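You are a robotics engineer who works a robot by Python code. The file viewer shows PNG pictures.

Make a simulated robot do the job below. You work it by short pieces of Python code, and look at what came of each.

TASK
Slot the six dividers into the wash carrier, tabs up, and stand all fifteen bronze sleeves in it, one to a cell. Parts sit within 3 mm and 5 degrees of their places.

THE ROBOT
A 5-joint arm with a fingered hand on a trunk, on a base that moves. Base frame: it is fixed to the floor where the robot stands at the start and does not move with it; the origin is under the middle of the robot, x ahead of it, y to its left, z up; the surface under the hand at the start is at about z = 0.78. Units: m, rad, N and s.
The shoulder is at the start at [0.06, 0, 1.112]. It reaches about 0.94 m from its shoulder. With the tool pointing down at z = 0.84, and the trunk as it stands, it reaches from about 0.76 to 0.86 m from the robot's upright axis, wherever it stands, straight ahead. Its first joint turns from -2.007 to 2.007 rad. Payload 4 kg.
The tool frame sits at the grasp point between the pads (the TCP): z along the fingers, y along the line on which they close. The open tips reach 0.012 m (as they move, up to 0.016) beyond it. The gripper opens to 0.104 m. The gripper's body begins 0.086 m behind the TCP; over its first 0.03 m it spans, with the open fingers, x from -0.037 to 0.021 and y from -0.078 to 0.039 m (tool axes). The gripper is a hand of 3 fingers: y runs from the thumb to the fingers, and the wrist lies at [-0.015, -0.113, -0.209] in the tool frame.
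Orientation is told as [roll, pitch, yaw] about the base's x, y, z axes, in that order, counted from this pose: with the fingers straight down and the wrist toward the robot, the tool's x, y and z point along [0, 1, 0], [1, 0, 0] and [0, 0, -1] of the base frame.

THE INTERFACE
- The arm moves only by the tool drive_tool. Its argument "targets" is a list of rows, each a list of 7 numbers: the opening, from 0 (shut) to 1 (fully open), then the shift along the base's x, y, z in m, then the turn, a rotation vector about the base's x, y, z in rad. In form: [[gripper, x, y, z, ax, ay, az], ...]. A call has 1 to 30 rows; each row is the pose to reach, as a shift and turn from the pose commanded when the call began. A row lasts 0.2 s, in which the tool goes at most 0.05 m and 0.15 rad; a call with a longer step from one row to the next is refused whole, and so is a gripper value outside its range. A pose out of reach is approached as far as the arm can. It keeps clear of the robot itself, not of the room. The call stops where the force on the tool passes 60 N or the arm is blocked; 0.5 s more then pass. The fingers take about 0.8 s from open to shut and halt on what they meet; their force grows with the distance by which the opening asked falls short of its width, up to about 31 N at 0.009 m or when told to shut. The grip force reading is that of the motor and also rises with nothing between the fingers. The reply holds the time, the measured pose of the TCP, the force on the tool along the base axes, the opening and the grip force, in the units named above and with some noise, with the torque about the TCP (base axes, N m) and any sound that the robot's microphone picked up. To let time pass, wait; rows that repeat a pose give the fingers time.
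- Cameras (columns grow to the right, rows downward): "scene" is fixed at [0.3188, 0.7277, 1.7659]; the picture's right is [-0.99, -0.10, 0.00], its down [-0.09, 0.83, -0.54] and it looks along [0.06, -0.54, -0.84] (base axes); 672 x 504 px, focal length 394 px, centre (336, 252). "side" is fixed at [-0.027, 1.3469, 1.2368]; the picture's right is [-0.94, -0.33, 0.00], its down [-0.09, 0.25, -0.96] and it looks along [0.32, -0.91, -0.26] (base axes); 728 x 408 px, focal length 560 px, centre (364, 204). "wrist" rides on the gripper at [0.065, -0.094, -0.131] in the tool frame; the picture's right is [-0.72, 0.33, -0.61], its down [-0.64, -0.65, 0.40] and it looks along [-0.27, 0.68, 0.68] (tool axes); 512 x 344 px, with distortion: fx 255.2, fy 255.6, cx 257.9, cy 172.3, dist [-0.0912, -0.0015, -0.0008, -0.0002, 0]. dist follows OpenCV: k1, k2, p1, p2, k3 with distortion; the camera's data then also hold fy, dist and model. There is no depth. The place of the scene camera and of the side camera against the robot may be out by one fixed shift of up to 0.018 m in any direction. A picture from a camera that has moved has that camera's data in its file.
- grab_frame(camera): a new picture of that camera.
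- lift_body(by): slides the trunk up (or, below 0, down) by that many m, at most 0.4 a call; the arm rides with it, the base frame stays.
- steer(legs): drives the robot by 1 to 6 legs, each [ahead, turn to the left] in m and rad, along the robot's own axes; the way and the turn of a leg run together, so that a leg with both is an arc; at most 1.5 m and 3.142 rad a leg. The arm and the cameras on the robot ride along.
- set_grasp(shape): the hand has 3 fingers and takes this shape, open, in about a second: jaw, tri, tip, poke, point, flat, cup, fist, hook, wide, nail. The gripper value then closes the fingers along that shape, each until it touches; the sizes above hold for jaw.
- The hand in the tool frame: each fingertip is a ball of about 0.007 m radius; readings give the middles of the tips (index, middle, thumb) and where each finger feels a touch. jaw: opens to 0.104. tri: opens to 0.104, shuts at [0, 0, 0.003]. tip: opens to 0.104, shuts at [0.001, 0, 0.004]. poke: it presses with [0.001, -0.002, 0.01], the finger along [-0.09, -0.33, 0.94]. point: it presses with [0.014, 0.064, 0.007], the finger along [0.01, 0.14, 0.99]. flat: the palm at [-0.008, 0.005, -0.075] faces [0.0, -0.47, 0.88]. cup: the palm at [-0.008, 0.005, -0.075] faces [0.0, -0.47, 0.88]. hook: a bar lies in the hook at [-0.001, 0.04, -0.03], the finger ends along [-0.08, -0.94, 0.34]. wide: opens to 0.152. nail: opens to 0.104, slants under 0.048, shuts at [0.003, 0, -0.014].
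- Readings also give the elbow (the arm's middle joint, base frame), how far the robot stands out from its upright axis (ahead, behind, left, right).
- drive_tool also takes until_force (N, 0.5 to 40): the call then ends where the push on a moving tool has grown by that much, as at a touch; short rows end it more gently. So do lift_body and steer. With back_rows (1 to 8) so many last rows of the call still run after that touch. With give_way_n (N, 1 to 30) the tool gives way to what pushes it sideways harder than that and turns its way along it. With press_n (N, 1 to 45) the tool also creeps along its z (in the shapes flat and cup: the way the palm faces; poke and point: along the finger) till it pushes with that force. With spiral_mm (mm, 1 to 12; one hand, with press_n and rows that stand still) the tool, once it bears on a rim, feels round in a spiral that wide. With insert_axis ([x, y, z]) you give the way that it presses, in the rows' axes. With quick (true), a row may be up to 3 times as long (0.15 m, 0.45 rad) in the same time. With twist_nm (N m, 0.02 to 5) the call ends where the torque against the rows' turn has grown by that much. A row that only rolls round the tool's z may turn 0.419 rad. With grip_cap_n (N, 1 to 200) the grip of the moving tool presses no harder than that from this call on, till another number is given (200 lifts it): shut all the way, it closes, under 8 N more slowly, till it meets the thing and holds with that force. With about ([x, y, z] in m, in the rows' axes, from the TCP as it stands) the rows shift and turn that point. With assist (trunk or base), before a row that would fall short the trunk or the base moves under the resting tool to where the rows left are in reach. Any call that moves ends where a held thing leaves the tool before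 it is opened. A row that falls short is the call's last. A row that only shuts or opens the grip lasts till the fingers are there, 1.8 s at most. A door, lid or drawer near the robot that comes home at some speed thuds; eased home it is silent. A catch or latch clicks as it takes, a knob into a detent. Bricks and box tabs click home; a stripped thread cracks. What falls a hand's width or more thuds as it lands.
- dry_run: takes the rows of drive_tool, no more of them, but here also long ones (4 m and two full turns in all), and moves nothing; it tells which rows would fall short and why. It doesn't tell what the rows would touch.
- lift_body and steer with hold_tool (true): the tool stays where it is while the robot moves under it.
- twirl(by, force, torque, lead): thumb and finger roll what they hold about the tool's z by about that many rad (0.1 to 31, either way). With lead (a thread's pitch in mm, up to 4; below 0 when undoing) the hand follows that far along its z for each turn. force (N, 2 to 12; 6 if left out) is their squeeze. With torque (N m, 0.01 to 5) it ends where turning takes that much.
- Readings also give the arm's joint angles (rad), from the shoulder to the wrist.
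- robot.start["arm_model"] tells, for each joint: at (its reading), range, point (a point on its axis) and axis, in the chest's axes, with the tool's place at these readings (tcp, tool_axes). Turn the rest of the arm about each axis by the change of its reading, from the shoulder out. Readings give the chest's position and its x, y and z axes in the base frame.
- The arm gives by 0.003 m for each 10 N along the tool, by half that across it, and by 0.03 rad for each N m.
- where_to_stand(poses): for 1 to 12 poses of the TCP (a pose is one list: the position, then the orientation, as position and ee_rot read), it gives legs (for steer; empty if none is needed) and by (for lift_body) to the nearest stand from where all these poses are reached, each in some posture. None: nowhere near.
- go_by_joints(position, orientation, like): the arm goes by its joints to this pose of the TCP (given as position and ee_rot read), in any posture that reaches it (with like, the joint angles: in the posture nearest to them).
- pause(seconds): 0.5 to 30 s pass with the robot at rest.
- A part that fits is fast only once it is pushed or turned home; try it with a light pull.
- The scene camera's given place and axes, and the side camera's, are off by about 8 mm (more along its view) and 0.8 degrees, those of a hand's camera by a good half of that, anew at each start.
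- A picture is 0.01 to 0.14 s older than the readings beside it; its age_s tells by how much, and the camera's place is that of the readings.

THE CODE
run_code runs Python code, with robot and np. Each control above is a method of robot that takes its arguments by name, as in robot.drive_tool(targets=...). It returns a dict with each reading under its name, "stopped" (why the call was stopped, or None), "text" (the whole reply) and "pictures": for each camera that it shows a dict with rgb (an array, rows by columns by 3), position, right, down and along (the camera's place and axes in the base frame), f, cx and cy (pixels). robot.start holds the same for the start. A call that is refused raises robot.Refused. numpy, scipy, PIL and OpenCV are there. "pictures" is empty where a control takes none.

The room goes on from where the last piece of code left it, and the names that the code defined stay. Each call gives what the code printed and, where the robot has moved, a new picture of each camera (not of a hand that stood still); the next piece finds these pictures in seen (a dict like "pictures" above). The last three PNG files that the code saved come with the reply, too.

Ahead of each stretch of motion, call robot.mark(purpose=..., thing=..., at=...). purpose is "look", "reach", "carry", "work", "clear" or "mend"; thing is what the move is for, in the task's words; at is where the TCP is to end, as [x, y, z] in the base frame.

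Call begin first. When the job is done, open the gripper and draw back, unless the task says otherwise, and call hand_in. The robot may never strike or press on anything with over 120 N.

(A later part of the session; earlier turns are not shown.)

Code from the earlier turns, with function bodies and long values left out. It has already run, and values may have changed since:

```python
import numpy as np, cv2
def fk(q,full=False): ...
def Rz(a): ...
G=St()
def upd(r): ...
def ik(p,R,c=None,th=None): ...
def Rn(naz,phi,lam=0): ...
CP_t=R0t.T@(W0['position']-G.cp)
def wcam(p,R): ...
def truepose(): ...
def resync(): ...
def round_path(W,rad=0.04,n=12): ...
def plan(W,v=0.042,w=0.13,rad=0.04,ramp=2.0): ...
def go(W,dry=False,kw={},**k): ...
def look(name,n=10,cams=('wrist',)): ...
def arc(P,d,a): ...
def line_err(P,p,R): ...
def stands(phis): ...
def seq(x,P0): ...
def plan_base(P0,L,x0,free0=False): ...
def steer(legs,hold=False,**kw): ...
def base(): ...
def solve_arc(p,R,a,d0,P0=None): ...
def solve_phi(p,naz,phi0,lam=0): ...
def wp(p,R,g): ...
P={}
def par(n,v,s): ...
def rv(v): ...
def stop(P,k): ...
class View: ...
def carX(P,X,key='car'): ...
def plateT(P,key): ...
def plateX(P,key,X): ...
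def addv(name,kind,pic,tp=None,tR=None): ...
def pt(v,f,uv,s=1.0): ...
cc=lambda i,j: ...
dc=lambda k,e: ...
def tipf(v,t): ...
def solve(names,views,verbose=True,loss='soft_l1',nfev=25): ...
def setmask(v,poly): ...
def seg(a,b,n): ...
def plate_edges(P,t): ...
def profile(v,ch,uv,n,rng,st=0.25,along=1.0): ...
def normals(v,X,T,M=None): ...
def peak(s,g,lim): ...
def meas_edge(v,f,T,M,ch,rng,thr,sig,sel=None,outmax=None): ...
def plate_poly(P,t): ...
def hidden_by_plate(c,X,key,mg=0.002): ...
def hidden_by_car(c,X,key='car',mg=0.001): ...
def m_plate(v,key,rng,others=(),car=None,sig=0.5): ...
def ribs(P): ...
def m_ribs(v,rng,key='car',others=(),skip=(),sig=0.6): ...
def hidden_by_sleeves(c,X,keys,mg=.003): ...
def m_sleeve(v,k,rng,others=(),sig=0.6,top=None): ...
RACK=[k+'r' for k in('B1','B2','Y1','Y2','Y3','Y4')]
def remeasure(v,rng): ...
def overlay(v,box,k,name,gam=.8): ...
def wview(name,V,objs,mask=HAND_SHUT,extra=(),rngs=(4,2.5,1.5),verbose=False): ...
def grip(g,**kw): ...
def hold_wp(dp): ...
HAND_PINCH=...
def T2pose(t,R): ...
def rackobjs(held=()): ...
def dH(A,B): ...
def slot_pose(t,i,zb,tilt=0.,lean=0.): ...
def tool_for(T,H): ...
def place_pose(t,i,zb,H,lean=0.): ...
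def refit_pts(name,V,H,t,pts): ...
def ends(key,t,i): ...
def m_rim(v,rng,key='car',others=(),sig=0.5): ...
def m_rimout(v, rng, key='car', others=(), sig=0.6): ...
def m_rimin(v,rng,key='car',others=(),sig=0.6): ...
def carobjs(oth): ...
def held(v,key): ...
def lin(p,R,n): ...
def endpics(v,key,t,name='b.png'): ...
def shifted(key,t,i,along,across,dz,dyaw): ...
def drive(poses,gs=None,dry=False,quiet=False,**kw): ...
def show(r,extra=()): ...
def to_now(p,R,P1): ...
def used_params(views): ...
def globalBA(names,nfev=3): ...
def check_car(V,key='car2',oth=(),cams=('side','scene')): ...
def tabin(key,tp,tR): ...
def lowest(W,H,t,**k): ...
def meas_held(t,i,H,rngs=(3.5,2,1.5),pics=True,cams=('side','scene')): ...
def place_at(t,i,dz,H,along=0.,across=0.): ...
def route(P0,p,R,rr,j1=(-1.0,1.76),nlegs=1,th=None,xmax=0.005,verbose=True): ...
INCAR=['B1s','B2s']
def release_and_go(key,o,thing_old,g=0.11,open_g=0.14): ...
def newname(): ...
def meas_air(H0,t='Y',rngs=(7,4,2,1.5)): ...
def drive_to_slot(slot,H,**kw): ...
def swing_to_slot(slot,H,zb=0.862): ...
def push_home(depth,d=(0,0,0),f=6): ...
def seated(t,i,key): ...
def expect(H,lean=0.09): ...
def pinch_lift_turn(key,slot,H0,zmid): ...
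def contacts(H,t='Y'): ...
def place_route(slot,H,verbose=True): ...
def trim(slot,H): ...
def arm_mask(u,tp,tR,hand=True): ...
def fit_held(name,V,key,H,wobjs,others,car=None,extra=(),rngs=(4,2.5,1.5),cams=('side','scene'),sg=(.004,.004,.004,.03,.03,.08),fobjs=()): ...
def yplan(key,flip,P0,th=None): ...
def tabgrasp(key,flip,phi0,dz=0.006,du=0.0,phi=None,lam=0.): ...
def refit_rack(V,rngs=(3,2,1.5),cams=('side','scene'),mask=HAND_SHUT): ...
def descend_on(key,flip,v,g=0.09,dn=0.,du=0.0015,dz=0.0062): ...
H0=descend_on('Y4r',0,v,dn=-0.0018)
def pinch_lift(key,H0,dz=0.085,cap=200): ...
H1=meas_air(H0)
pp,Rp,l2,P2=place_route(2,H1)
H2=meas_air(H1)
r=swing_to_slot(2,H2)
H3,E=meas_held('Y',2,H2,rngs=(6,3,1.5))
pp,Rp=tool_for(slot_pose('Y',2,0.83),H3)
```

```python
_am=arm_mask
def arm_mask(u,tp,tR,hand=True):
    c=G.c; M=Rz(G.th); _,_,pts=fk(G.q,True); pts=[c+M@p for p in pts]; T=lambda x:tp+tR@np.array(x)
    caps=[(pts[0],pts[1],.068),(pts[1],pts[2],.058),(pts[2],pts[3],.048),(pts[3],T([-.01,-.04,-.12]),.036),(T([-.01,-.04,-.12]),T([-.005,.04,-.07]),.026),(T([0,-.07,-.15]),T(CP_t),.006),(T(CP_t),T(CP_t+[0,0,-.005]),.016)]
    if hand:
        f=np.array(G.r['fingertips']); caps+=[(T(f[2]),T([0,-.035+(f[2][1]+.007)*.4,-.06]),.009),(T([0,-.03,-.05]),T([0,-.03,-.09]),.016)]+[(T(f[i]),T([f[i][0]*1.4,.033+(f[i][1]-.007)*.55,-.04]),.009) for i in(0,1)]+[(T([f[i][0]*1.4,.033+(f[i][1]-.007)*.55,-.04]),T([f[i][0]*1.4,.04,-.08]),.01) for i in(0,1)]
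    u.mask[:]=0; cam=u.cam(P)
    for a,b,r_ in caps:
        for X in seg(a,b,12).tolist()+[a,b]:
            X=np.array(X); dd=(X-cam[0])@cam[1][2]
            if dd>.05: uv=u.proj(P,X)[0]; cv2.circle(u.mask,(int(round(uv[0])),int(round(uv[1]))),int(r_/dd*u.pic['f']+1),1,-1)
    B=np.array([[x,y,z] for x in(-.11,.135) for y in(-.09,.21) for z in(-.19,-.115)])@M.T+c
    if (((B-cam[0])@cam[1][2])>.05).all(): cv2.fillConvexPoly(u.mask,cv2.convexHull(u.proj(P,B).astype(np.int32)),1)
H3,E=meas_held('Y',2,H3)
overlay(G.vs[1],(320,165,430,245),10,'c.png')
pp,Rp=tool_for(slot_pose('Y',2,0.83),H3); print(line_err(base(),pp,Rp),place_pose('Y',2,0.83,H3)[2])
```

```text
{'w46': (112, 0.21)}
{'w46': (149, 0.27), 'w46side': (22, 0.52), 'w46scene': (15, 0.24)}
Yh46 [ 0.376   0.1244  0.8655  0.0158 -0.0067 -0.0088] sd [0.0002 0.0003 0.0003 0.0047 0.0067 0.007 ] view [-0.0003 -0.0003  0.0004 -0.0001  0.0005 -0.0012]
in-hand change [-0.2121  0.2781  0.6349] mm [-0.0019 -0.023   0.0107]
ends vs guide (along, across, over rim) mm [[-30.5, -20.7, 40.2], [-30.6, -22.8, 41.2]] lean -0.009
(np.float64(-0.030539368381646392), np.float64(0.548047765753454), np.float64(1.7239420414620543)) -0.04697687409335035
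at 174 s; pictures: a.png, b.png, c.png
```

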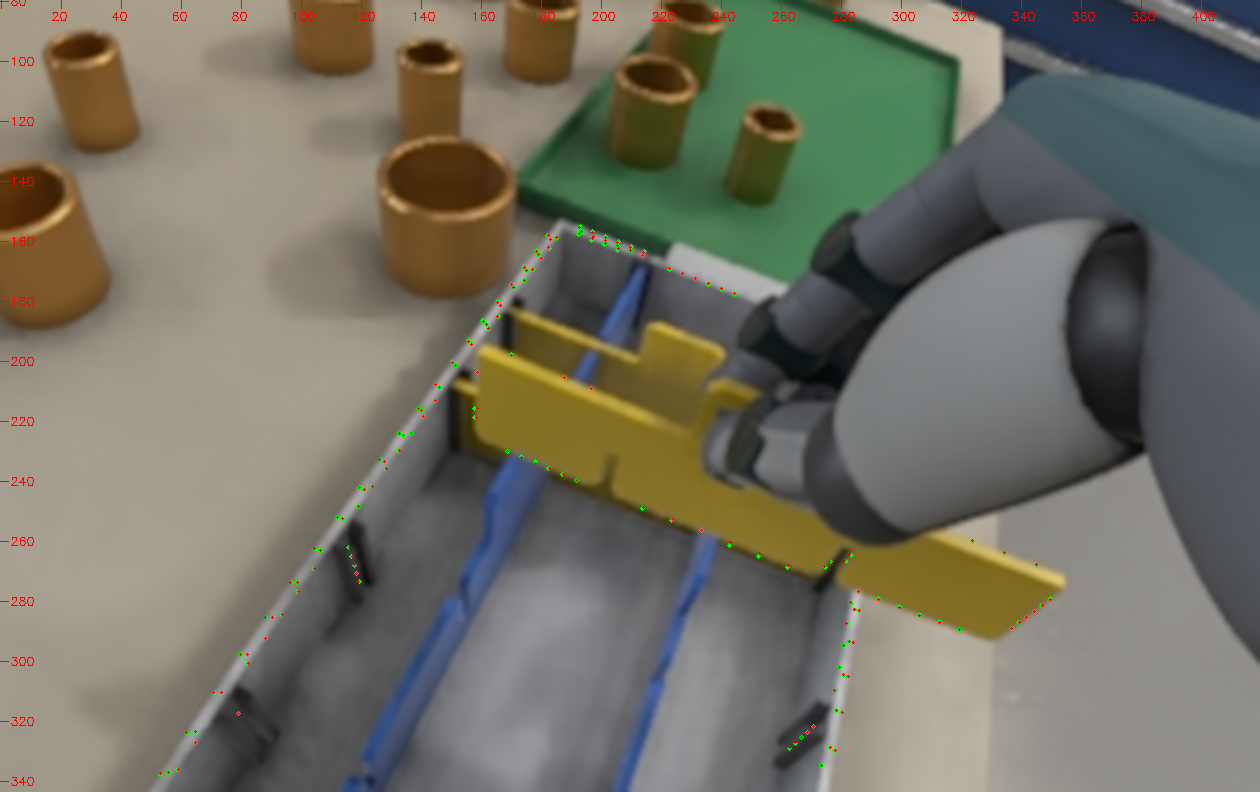

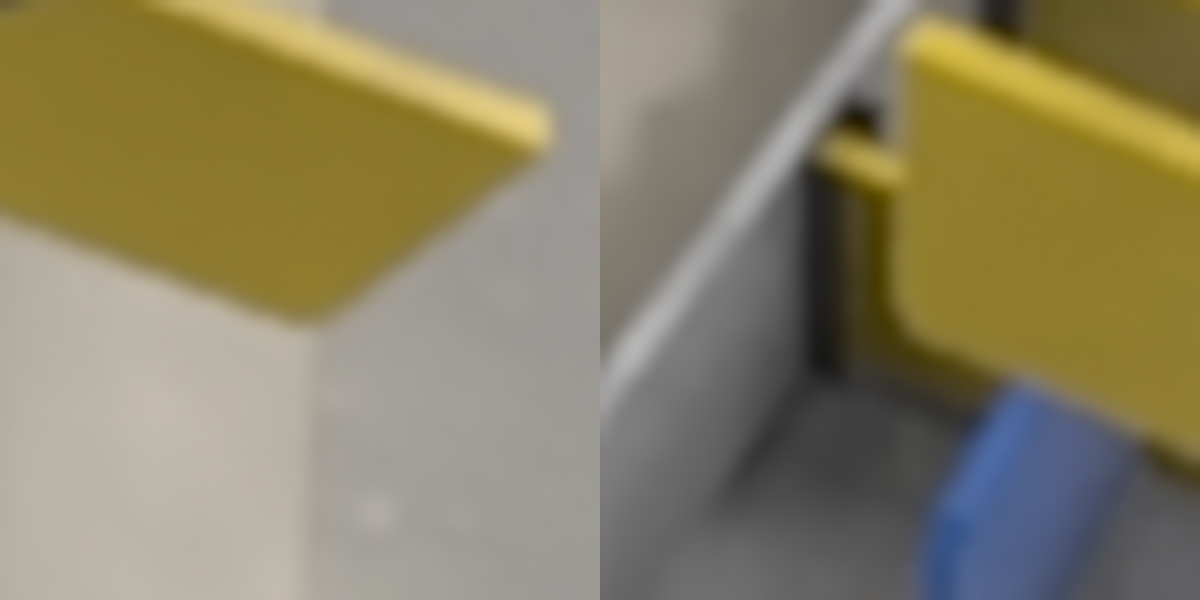

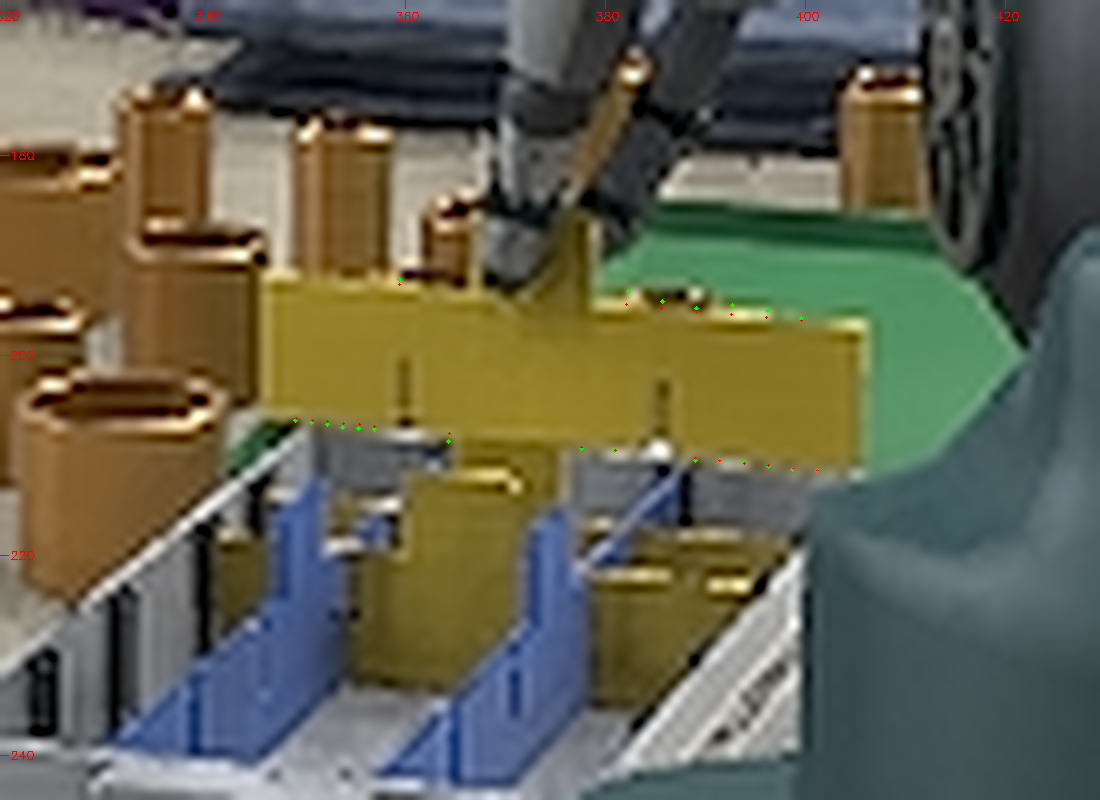

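```python
def set_ref(v,key):
    f,sel,m,n,s_=v.meas[-1]; res=((m-v.proj(P,f(P)[sel]))*n).sum(1); G.ref={int(i):float(e) for i,e in zip(sel,res) if abs(e)<0.6}
set_ref(G.vs[0],G.key)
def m_plate_diff(v,key,g,car):
    n0=len(v.meas); m_plate(v,key,g,(),car,sig=0.3)
    if len(v.meas)>n0:
        f,sel,m,n,s_=v.meas[-1]; k=np.array([int(i) in G.ref for i in sel]); e=np.array([G.ref.get(int(i),0) for i in sel])
        v.meas[-1]=(f,sel[k],(m-n*e[:,None])[k],n[k],s_)
def meas_diff(t,i,H,rngs=(4,2,1.2),cams=('side','scene')):
    name=newname(); key=t+'h'+name; V=look('m',12,('wrist',)+tuple(cams)); sg=(.002,.002,.002,.02,.02,.03)
    par(key,T2pose(V['tp']+V['tR']@H[0],V['tR']@H[1]),sg)
    v=wview(name,V,carobjs([key]+INCAR),HAND_PINCH,rngs=rngs); tp,tR=v.tool(P); par(key,T2pose(tp+tR@H[0],tR@H[1]),sg)
    v.objs.append(lambda v,g:m_plate_diff(v,key,g,'car')); vs=[v]
    for c in cams:
        u=addv(name+c,c,V[c]); arm_mask(u,tp,tR); u.objs=[lambda v,g:m_plate(v,key,min(g,1.5),INCAR,'car')]; vs.append(u)
    for g in rngs:
        for u in vs: remeasure(u,g)
        solve(['v'+name,key],vs,loss='cauchy',nfev=6,verbose=g==rngs[-1])
    Hn=held(v,key); print(P[key],G.sd[key]); dH(H,Hn); E=ends(key,t,i); G.cp,G.cR=v.tool(P); G.key=key; G.vs=vs; G.V=V
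    overlay(v,(0,80,420,344),3,'a.png'); endpics(v,key,t); return Hn,E
trim(2,H3)
pp,Rp=place_at('Y',2,0.009,H3,0.0004)
r=go([wp(pp+[0,0,0.022],Rp,0),wp(pp,Rp,0)],v=0.016,w=0.04,rad=0.008,kw=dict(until_force=3)); print(r['fingertips'])
H4,E=meas_diff('Y',2,H3)
```

```text
arc 0.0312 0 -> [0.044  0.7504] 36.3 err,r,J1 [-0.      0.5537  1.7797] mid x 0.031
{'stopped': None, 'time': 175.4, 'position': [0.4118, 0.1452, 0.9164], 'ee_rot': [0.436, -0.092, -1.624], 'wrist_force': [-0.8, 0.0, -0.4], 'moment': [0.01, -0.02, 0.0], 'grip_width': 0.0, 'grip_force': 30.9, 'robot x, y, heading': [0.0448, 0.7516, 0.633], 'chest position': [0.0436, 0.7508, 1.1116], 'joint angles': [1.791, 0.833, 0.0, 1.522, 0.0, -0.058, 0.6]}
planned [0.044  0.7504 0.6329] got [0.0436 0.7508 1.1116] 0.6371410673469564
[[0.0058, 0.0045, 0.0029], [-0.0121, 0.0065, 0.0043], [0.0, -0.0067, 0.002]]
tilt -0.0003 move [ 0.0032  0.0019 -0.0312] [0.0087 0.0066 0.0099]
{'stopped': None, 'time': 177.1, 'position': [0.4157, 0.1481, 0.8868], 'ee_rot': [0.434, -0.087, -1.616], 'wrist_force': [1.0, -0.3, -1.3], 'moment': [0.01, 0.0, 0.0], 'grip_width': 0.0, 'grip_force': 30.9}
[[0.0058, 0.0045, 0.0029], [-0.0121, 0.0065, 0.0043], [0.0, -0.0067, 0.002]]
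{'w47': (98, 0.31)}
{'w47': (125, 0.3), 'w47side': (12, 0.13), 'w47scene': (14, 0.19)}
[0.4071 0.1462 0.8351 0.0191 0.0006 0.0023] [0.0002 0.0003 0.0003 0.0037 0.006  0.005 ]
in-hand change [0.1757 0.1054 0.4108] mm [ 0.0015 -0.0055  0.0088]
ends vs guide (along, across, over rim) mm [[1.2, -0.2, 10.3], [1.2, -1.8, 10.2]] lean 0.002
at 177 s; pictures: scene, wrist, side, a.png, b.png
```

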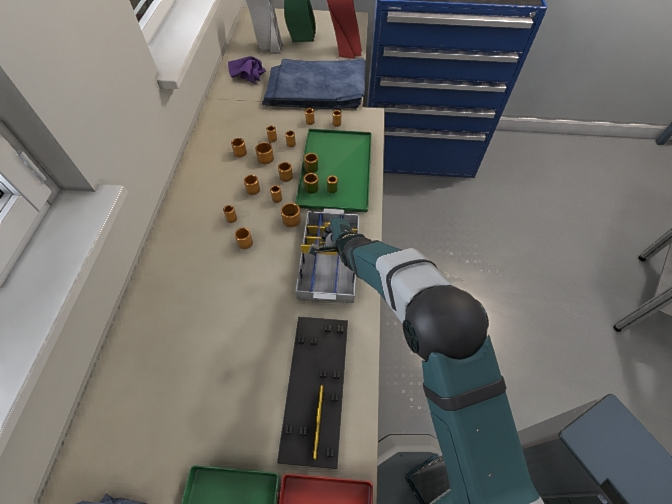

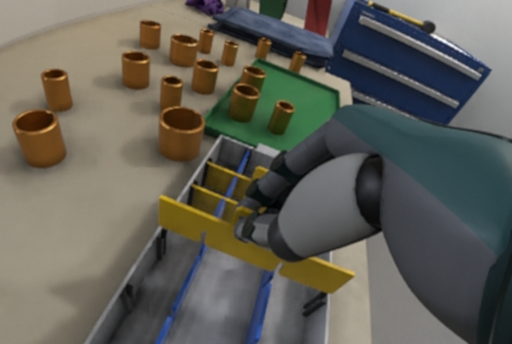

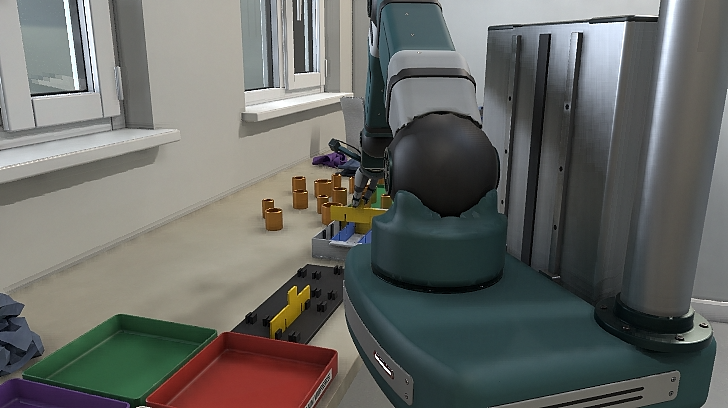

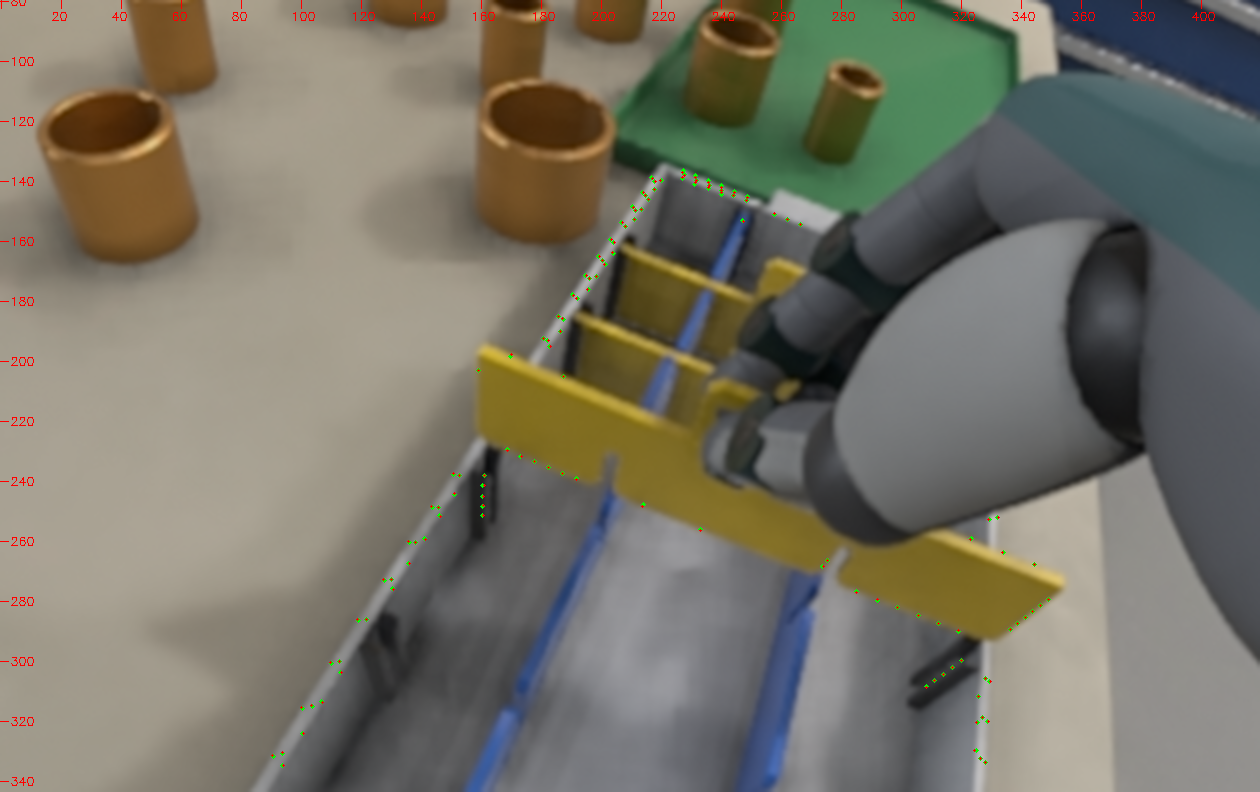

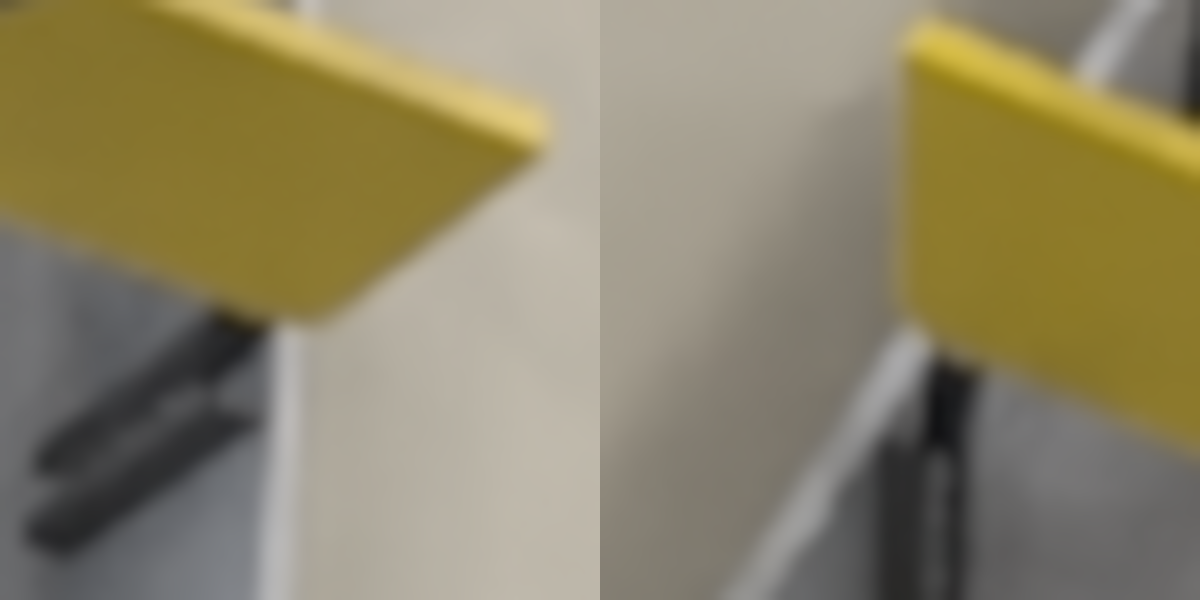

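```python
pp,Rp=shifted(G.key,'Y',2,-0.0008,0.0011,-0.008,0.007)
robot.mark(purpose='work',thing='yellow divider',at=list(map(float,G.cp+[0,0,-0.05])))
r=drive(lin(pp,Rp,2))
H5,E=meas_diff('Y',2,H4)
```

```text
tilt change 0.0079
{'stopped': None, 'time': 177.7, 'position': [0.4146, 0.1493, 0.878], 'ee_rot': [0.424, -0.089, -1.607], 'wrist_force': [-0.3, -0.3, -1.4], 'moment': [0.01, -0.02, 0.02], 'grip_width': 0.0, 'grip_force': 31.0}
{'w48': (101, 0.26)}
{'w48': (131, 0.27), 'w48side': (14, 0.29), 'w48scene': (12, 0.94)}
[0.4054 0.1478 0.8272 0.0107 0.0221 0.0047] [0.0002 0.0003 0.0003 0.0037 0.006  0.0046]
in-hand change [-0.4787 -0.4267 -0.1956] mm [-0.0045 -0.0135  0.0153]
ends vs guide (along, across, over rim) mm [[-0.4, 2.2, 4.1], [-0.5, -0.7, 0.8]] lean 0.005
at 178 s; pictures: scene, wrist, side, a.png, b.png
```

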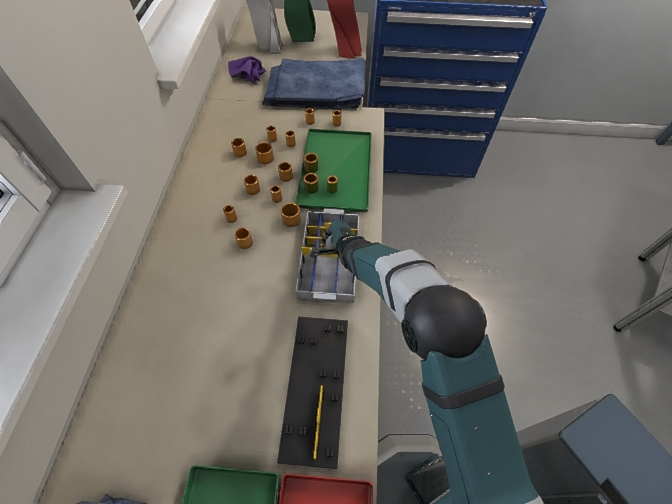

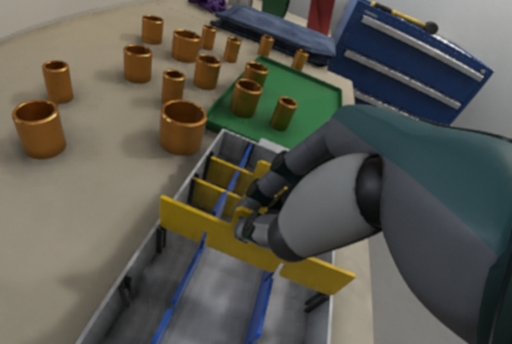

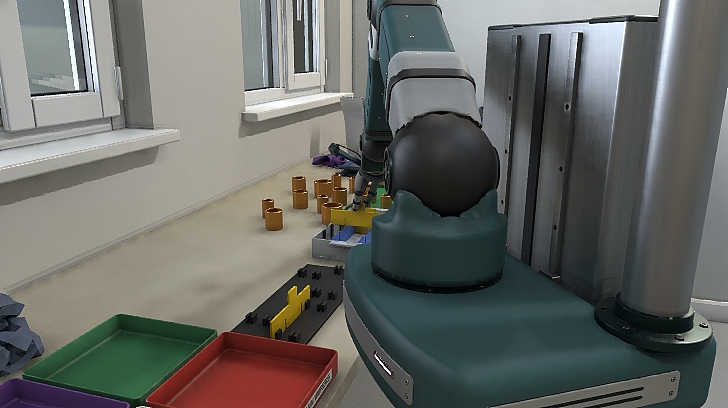

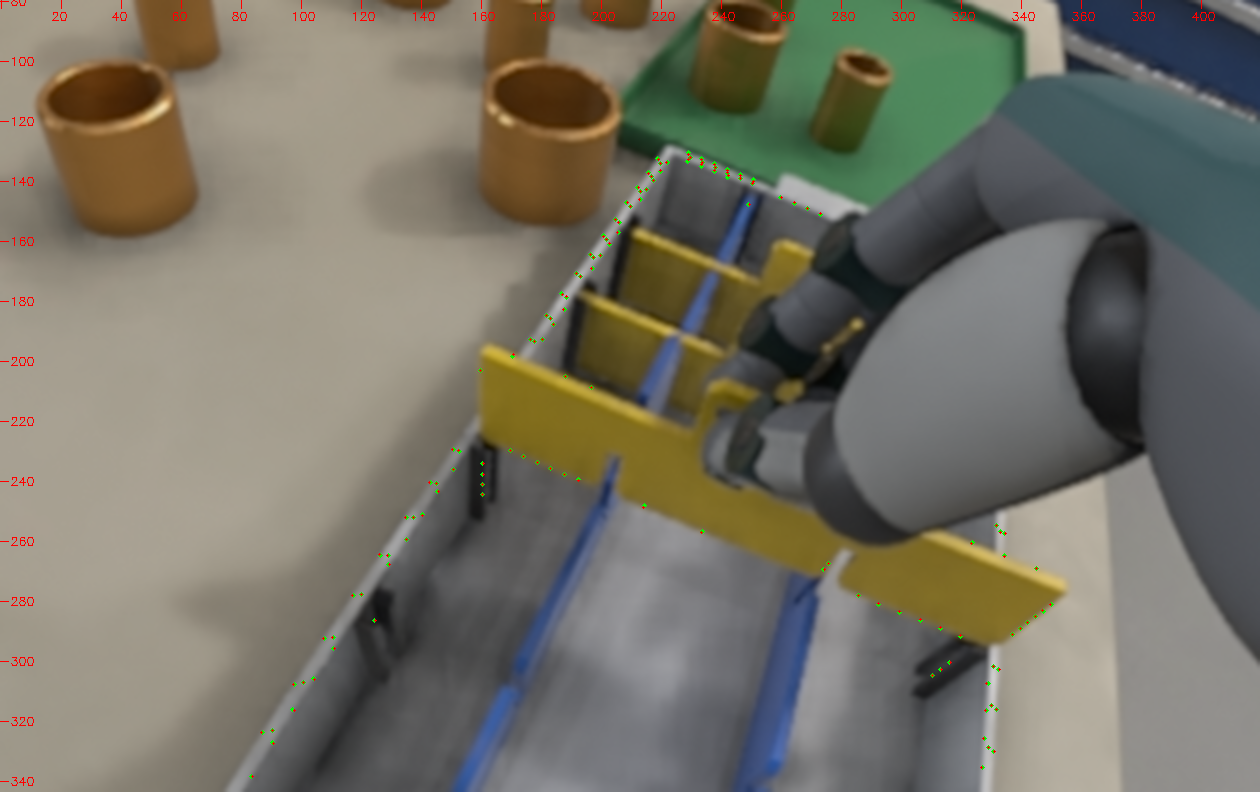

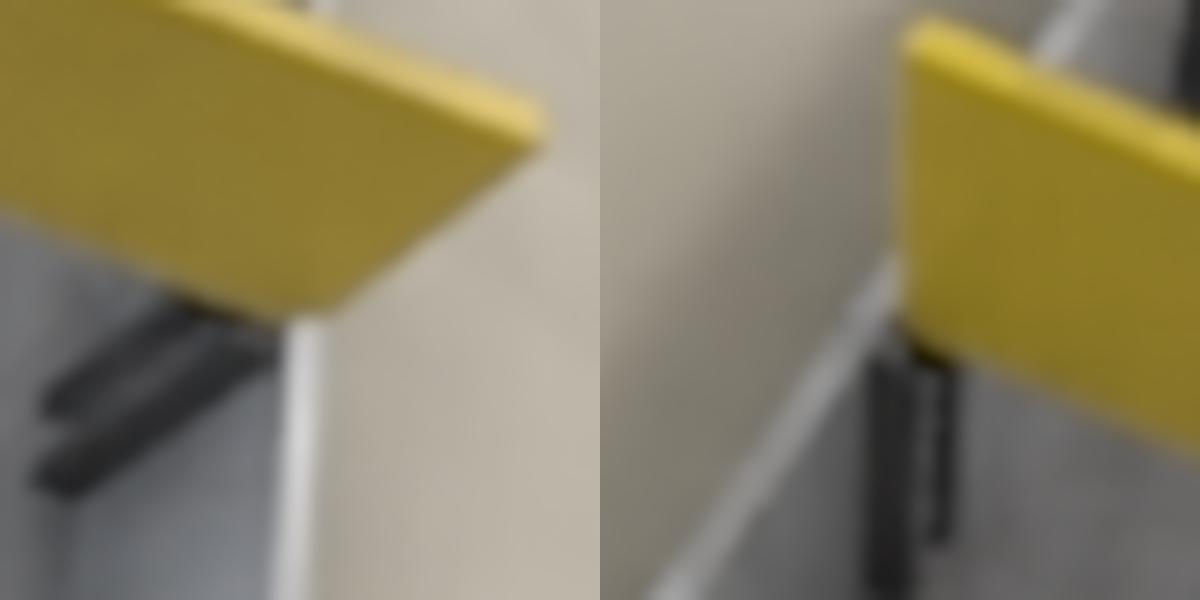

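```python
p0=G.cp.copy()
r=drive([(p0+[dx,dy,-z],G.cR) for dx,dy,z in((.0008,-.0006,.001),(.001,-.0009,.004),(.001,-.001,.007),(.0009,-.001,.010),(.0008,-.001,.013))],until_force=3.5)
H6,E=meas_diff('Y',2,H5)
```

```text
{'stopped': 'stopped in row 3: the force on the tool changed by as much as was aske', 'time': 178.9, 'position': [0.4151, 0.1495, 0.8757], 'ee_rot': [0.424, -0.088, -1.607], 'wrist_force': [-0.9, 0.5, 0.9], 'moment': [0.03, -0.02, 0.0], 'grip_width': 0.0, 'grip_force': 30.8}
{'w49': (100, 0.32)}
{'w49': (128, 0.31), 'w49side': (15, 0.25), 'w49scene': (13, 0.33)}
[ 0.4064  0.149   0.8243 -0.0165  0.017   0.0242] [0.0002 0.0003 0.0003 0.0037 0.006  0.0047]
in-hand change [-0.0879 -1.5962 -0.2259] mm [0.0066 0.0026 0.0339]
ends vs guide (along, across, over rim) mm [[0.7, 5.3, 0.7], [0.5, -1.6, -1.8]] lean 0.024
at 179 s; pictures: scene, wrist, side, a.png, b.png
```

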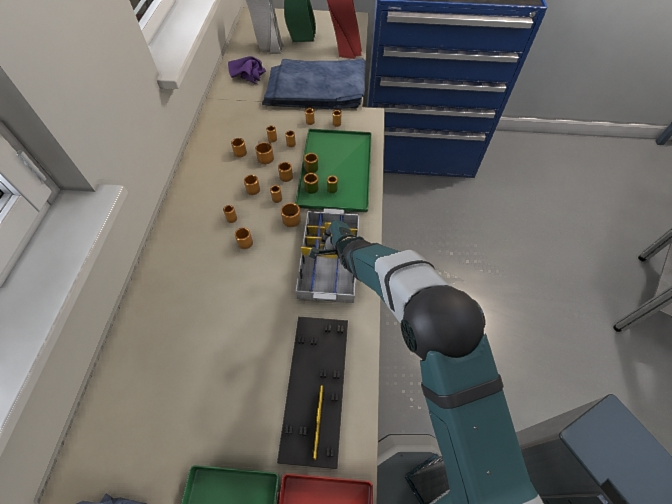

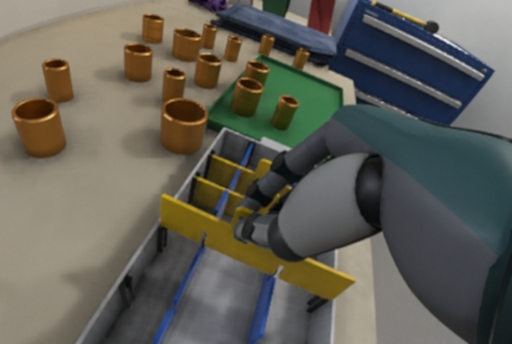

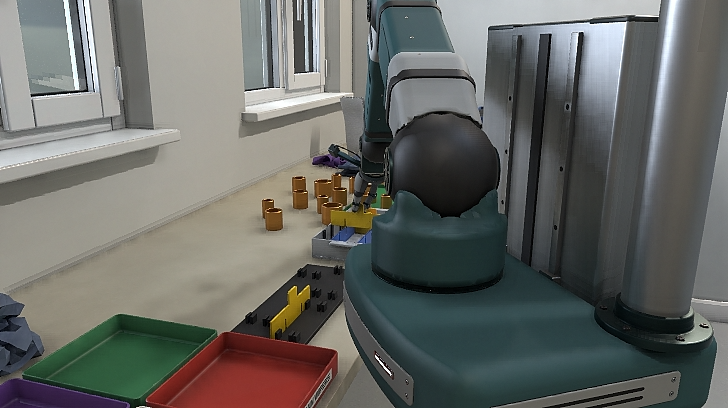

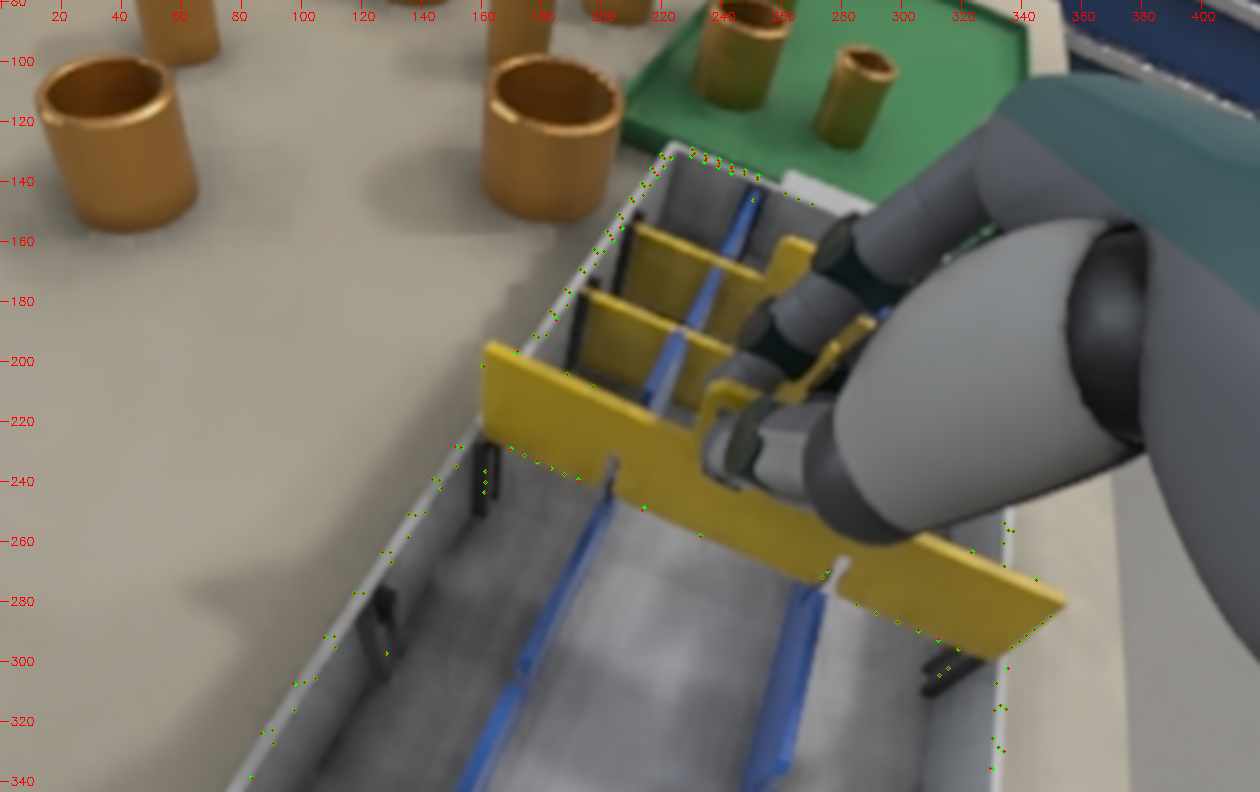

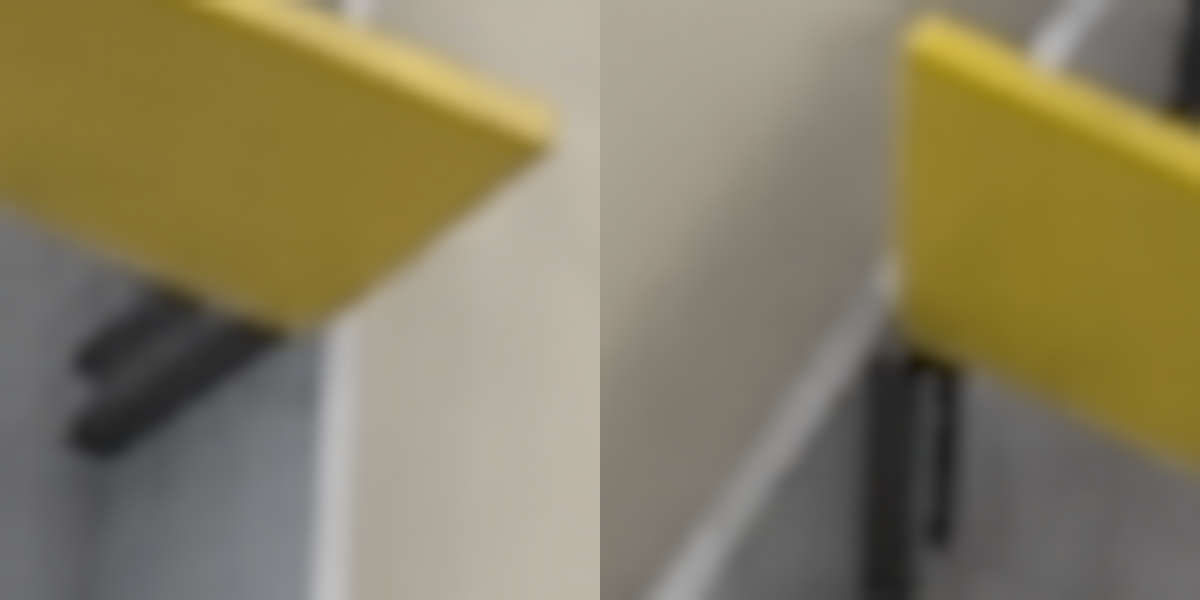

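```python
for r_ in G.log[-12:]: print(r_['time'],r_['fingertips'],r_.get('touch'),r_['grip_force'])
contacts(H6); dH(H1,H6)
pp,Rp=tool_for(slot_pose('Y',2,0.83),H6); print(line_err(base(),pp,Rp),place_pose('Y',2,0.83,H6)[2])
```

```text
158.9 [[0.0068, 0.0131, 0.004], [-0.0104, 0.0135, 0.0049], [-0.0001, -0.0142, 0.003]] [None, [-0.0147, 0.0349, -0.0056], None] 0.1
160.4 [[0.0061, 0.0119, 0.0043], [-0.0114, 0.0123, 0.0043], [0.0002, -0.0135, 0.0032]] None 0.1
161.8 [[0.0061, 0.0119, 0.0043], [-0.0114, 0.0123, 0.0043], [0.0002, -0.0135, 0.0032]] None 0.1
164.5 [[0.0061, 0.0119, 0.0043], [-0.0111, 0.0107, 0.0042], [0.0002, -0.0135, 0.0032]] [None, [-0.0129, 0.0347, -0.0076], None] 0.1
165.4 [[0.0067, 0.007, 0.0038], [-0.0108, 0.0058, 0.0021], [-0.0002, -0.0053, 0.0025]] [[0.0079, 0.0034, 0.003], [-0.0104, 0.0024, 0.003], [-0.0006, -0.0008, 0.003]] 31.0
167.0 [[0.0055, 0.0064, 0.0038], [-0.0139, 0.0051, 0.0033], [-0.0002, -0.0053, 0.0025]] [[0.007, 0.0025, 0.0029], [-0.0136, 0.0012, 0.0027], [-0.0009, -0.002, 0.0038]] 31.3
171.4 [[0.0047, 0.0055, 0.0028], [-0.0077, 0.0068, 0.0035], [-0.002, -0.005, 0.002]] [[0.0055, 0.0023, 0.0028], [-0.0082, 0.0031, 0.0027], [-0.001, -0.0005, 0.0035]] 30.6
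174.0 [[0.0058, 0.0045, 0.0029], [-0.0121, 0.0065, 0.0043], [0.0, -0.0067, 0.002]] [[0.0057, 0.0016, 0.003], [-0.0114, 0.0019, 0.0034], [0.0005, -0.0008, 0.0026]] 30.8
175.4 [[0.0058, 0.0045, 0.0029], [-0.0121, 0.0065, 0.0043], [0.0, -0.0067, 0.002]] [[0.0062, 0.0022, 0.0028], [-0.0124, 0.0013, 0.0026], [-0.0002, -0.0014, 0.003]] 30.9
177.1 [[0.0058, 0.0045, 0.0029], [-0.0121, 0.0065, 0.0043], [0.0, -0.0067, 0.002]] [[0.0058, 0.0023, 0.003], [-0.0125, 0.0023, 0.0026], [-0.0003, 0.0, 0.0024]] 30.9
177.7 [[0.0058, 0.0045, 0.0029], [-0.0136, 0.005, 0.0031], [0.0, -0.0067, 0.002]] [[0.0065, 0.002, 0.0034], [-0.0135, 0.0005, 0.0031], [-0.0013, -0.0022, 0.0033]] 31.0
178.9 [[0.0058, 0.0045, 0.0029], [-0.0136, 0.005, 0.0031], [-0.0008, -0.0059, 0.0024]] [[0.0055, 0.0003, 0.0035], [-0.0143, 0.0009, 0.0028], [-0.0006, -0.0022, 0.0033]] 30.8
touch: from tab centre, off plane, below top (mm) [[9.8, 0.6, 6.5], [-8.5, -0.5, 14.1], [4.2, 2.9, 9.1]]
in-hand change [-0.7726  4.3192  1.3942] mm [-0.0753  0.0037 -0.064 ]
(np.float64(0.036022915949415396), np.float64(0.5513301084608622), np.float64(1.7984600428417732)) 0.05579981065066665
at 179 s; pictures: none, as the robot has not moved
```

```python
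pp,Rp=place_at('Y',2,0.0035,H6,0.0001,0.0001)
robot.mark(purpose='mend',thing='yellow divider',at=list(map(float,pp)))
Ls=lin(pp,Rp,3); r=drive([(G.cp+[0,0,0.003],G.cR),(Ls[1][0]+[0,0,.0015],Ls[1][1]),Ls[2]])
H7,E=meas_diff('Y',2,H6)
```

```text
tilt 0.0558 move [ 0.0015 -0.      0.0036] [-0.0245  0.0386  0.0473]
{'stopped': None, 'time': 180.3, 'position': [0.4171, 0.1474, 0.8805], 'ee_rot': [0.386, -0.105, -1.563], 'wrist_force': [-0.1, -0.5, -0.8], 'moment': [-0.01, -0.03, 0.05], 'grip_width': 0.0, 'grip_force': 31.3}
{'w50': (103, 0.23)}
{'w50': (132, 0.28), 'w50side': (12, 0.2), 'w50scene': (10, 0.26)}
[ 0.4057  0.1466  0.8283  0.01    0.0659 -0.0012] [0.0002 0.0003 0.0003 0.004  0.0061 0.0047]
in-hand change [-0.1574  0.4097  0.0219] mm [-0.0124 -0.0134  0.0082]
ends vs guide (along, across, over rim) mm [[0.0, 1.0, 8.4], [-0.3, -2.0, -1.4]] lean -0.001
at 180 s; pictures: scene, wrist, side, a.png, b.png
```

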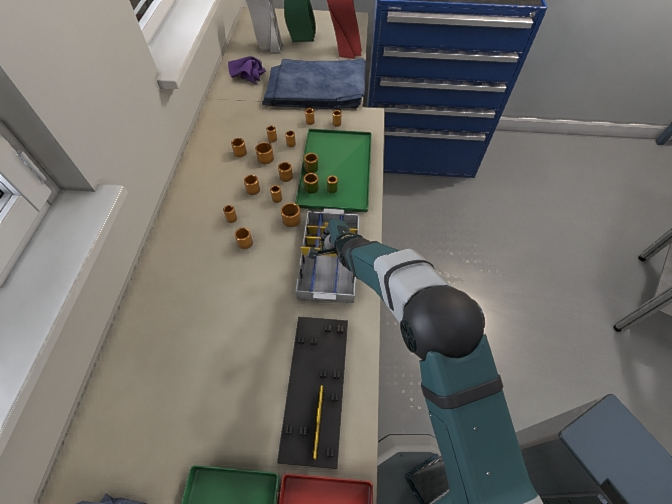

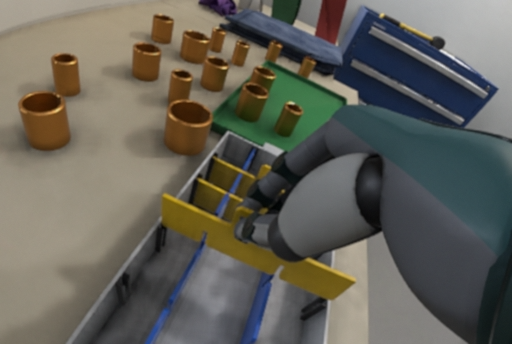

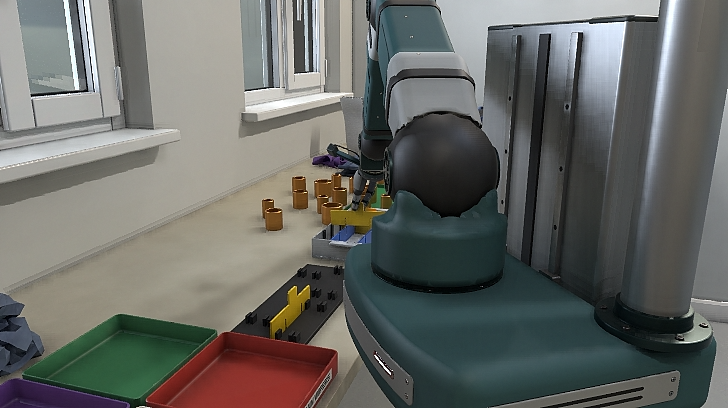

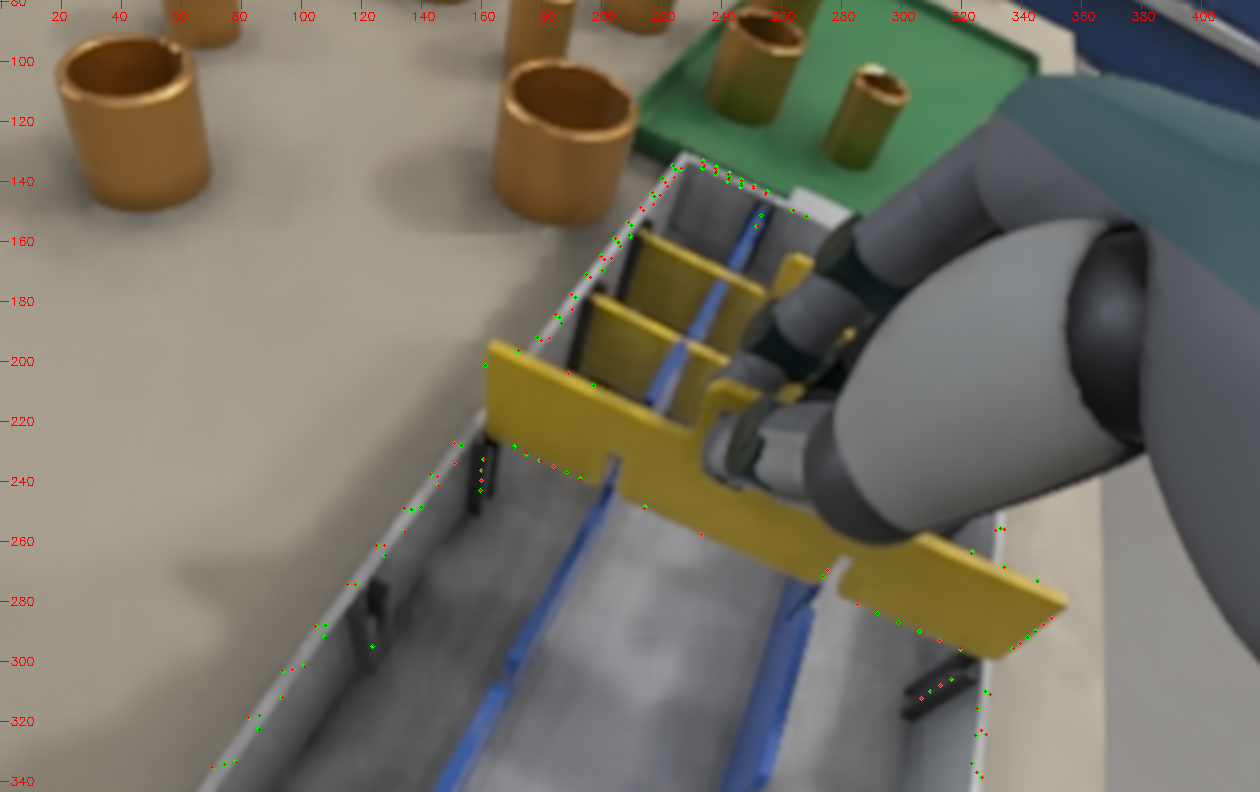

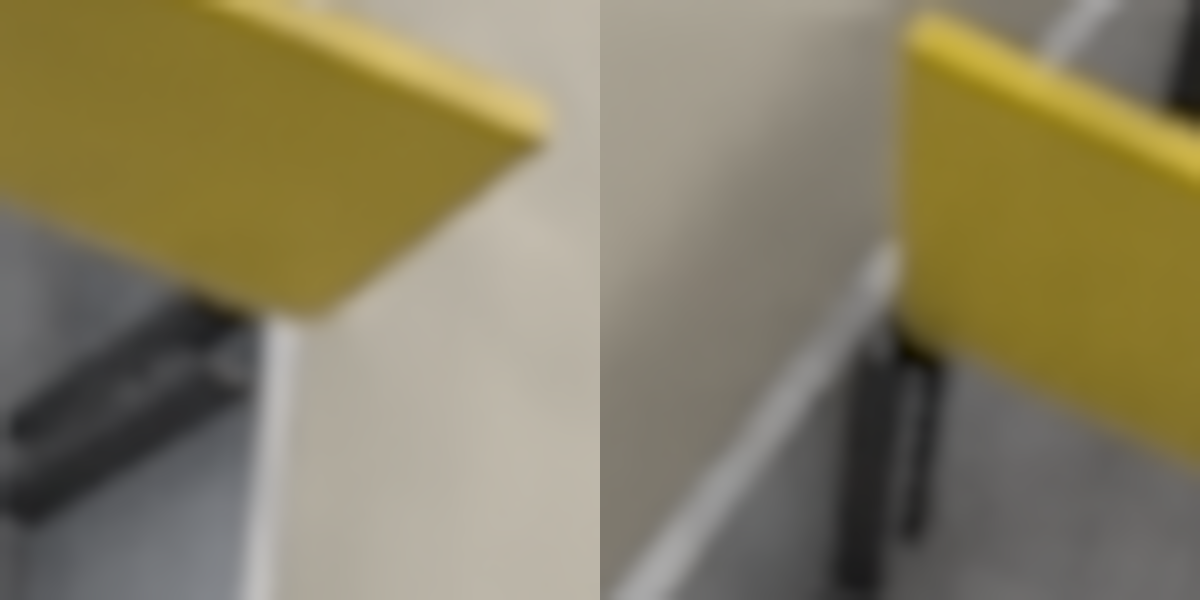

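```python
p0=G.cp.copy()
robot.mark(purpose='work',thing='yellow divider',at=list(map(float,G.cp+[0,0,-0.043])))
r=drive([(p0+[dx,dy,-z],G.cR) for dx,dy,z in((.0002,.0011,.0008),(.0002,.0012,.004),(.0002,.0008,.007))],until_force=3.5)
H8,E=meas_diff('Y',2,H7)
```

```text
{'stopped': None, 'time': 181.3, 'position': [0.4175, 0.1485, 0.872], 'ee_rot': [0.386, -0.103, -1.563], 'wrist_force': [0.4, 0.6, 0.0], 'moment': [0.05, 0.0, 0.05], 'grip_width': 0.0, 'grip_force': 31.0}
{'w51': (105, 0.29)}
{'w51': (134, 0.32), 'w51side': (15, 0.14), 'w51scene': (9, 0.56)}
[ 0.4053  0.1474  0.8209  0.0091  0.0666 -0.0032] [0.0002 0.0003 0.0003 0.004  0.0061 0.0047]
in-hand change [-0.3016  0.2369  0.1076] mm [-0.0029 -0.0003 -0.0002]
ends vs guide (along, across, over rim) mm [[-0.4, 1.9, 1.1], [-0.8, -1.2, -8.8]] lean -0.003
at 181 s; pictures: scene, wrist, side, a.png, b.png
```

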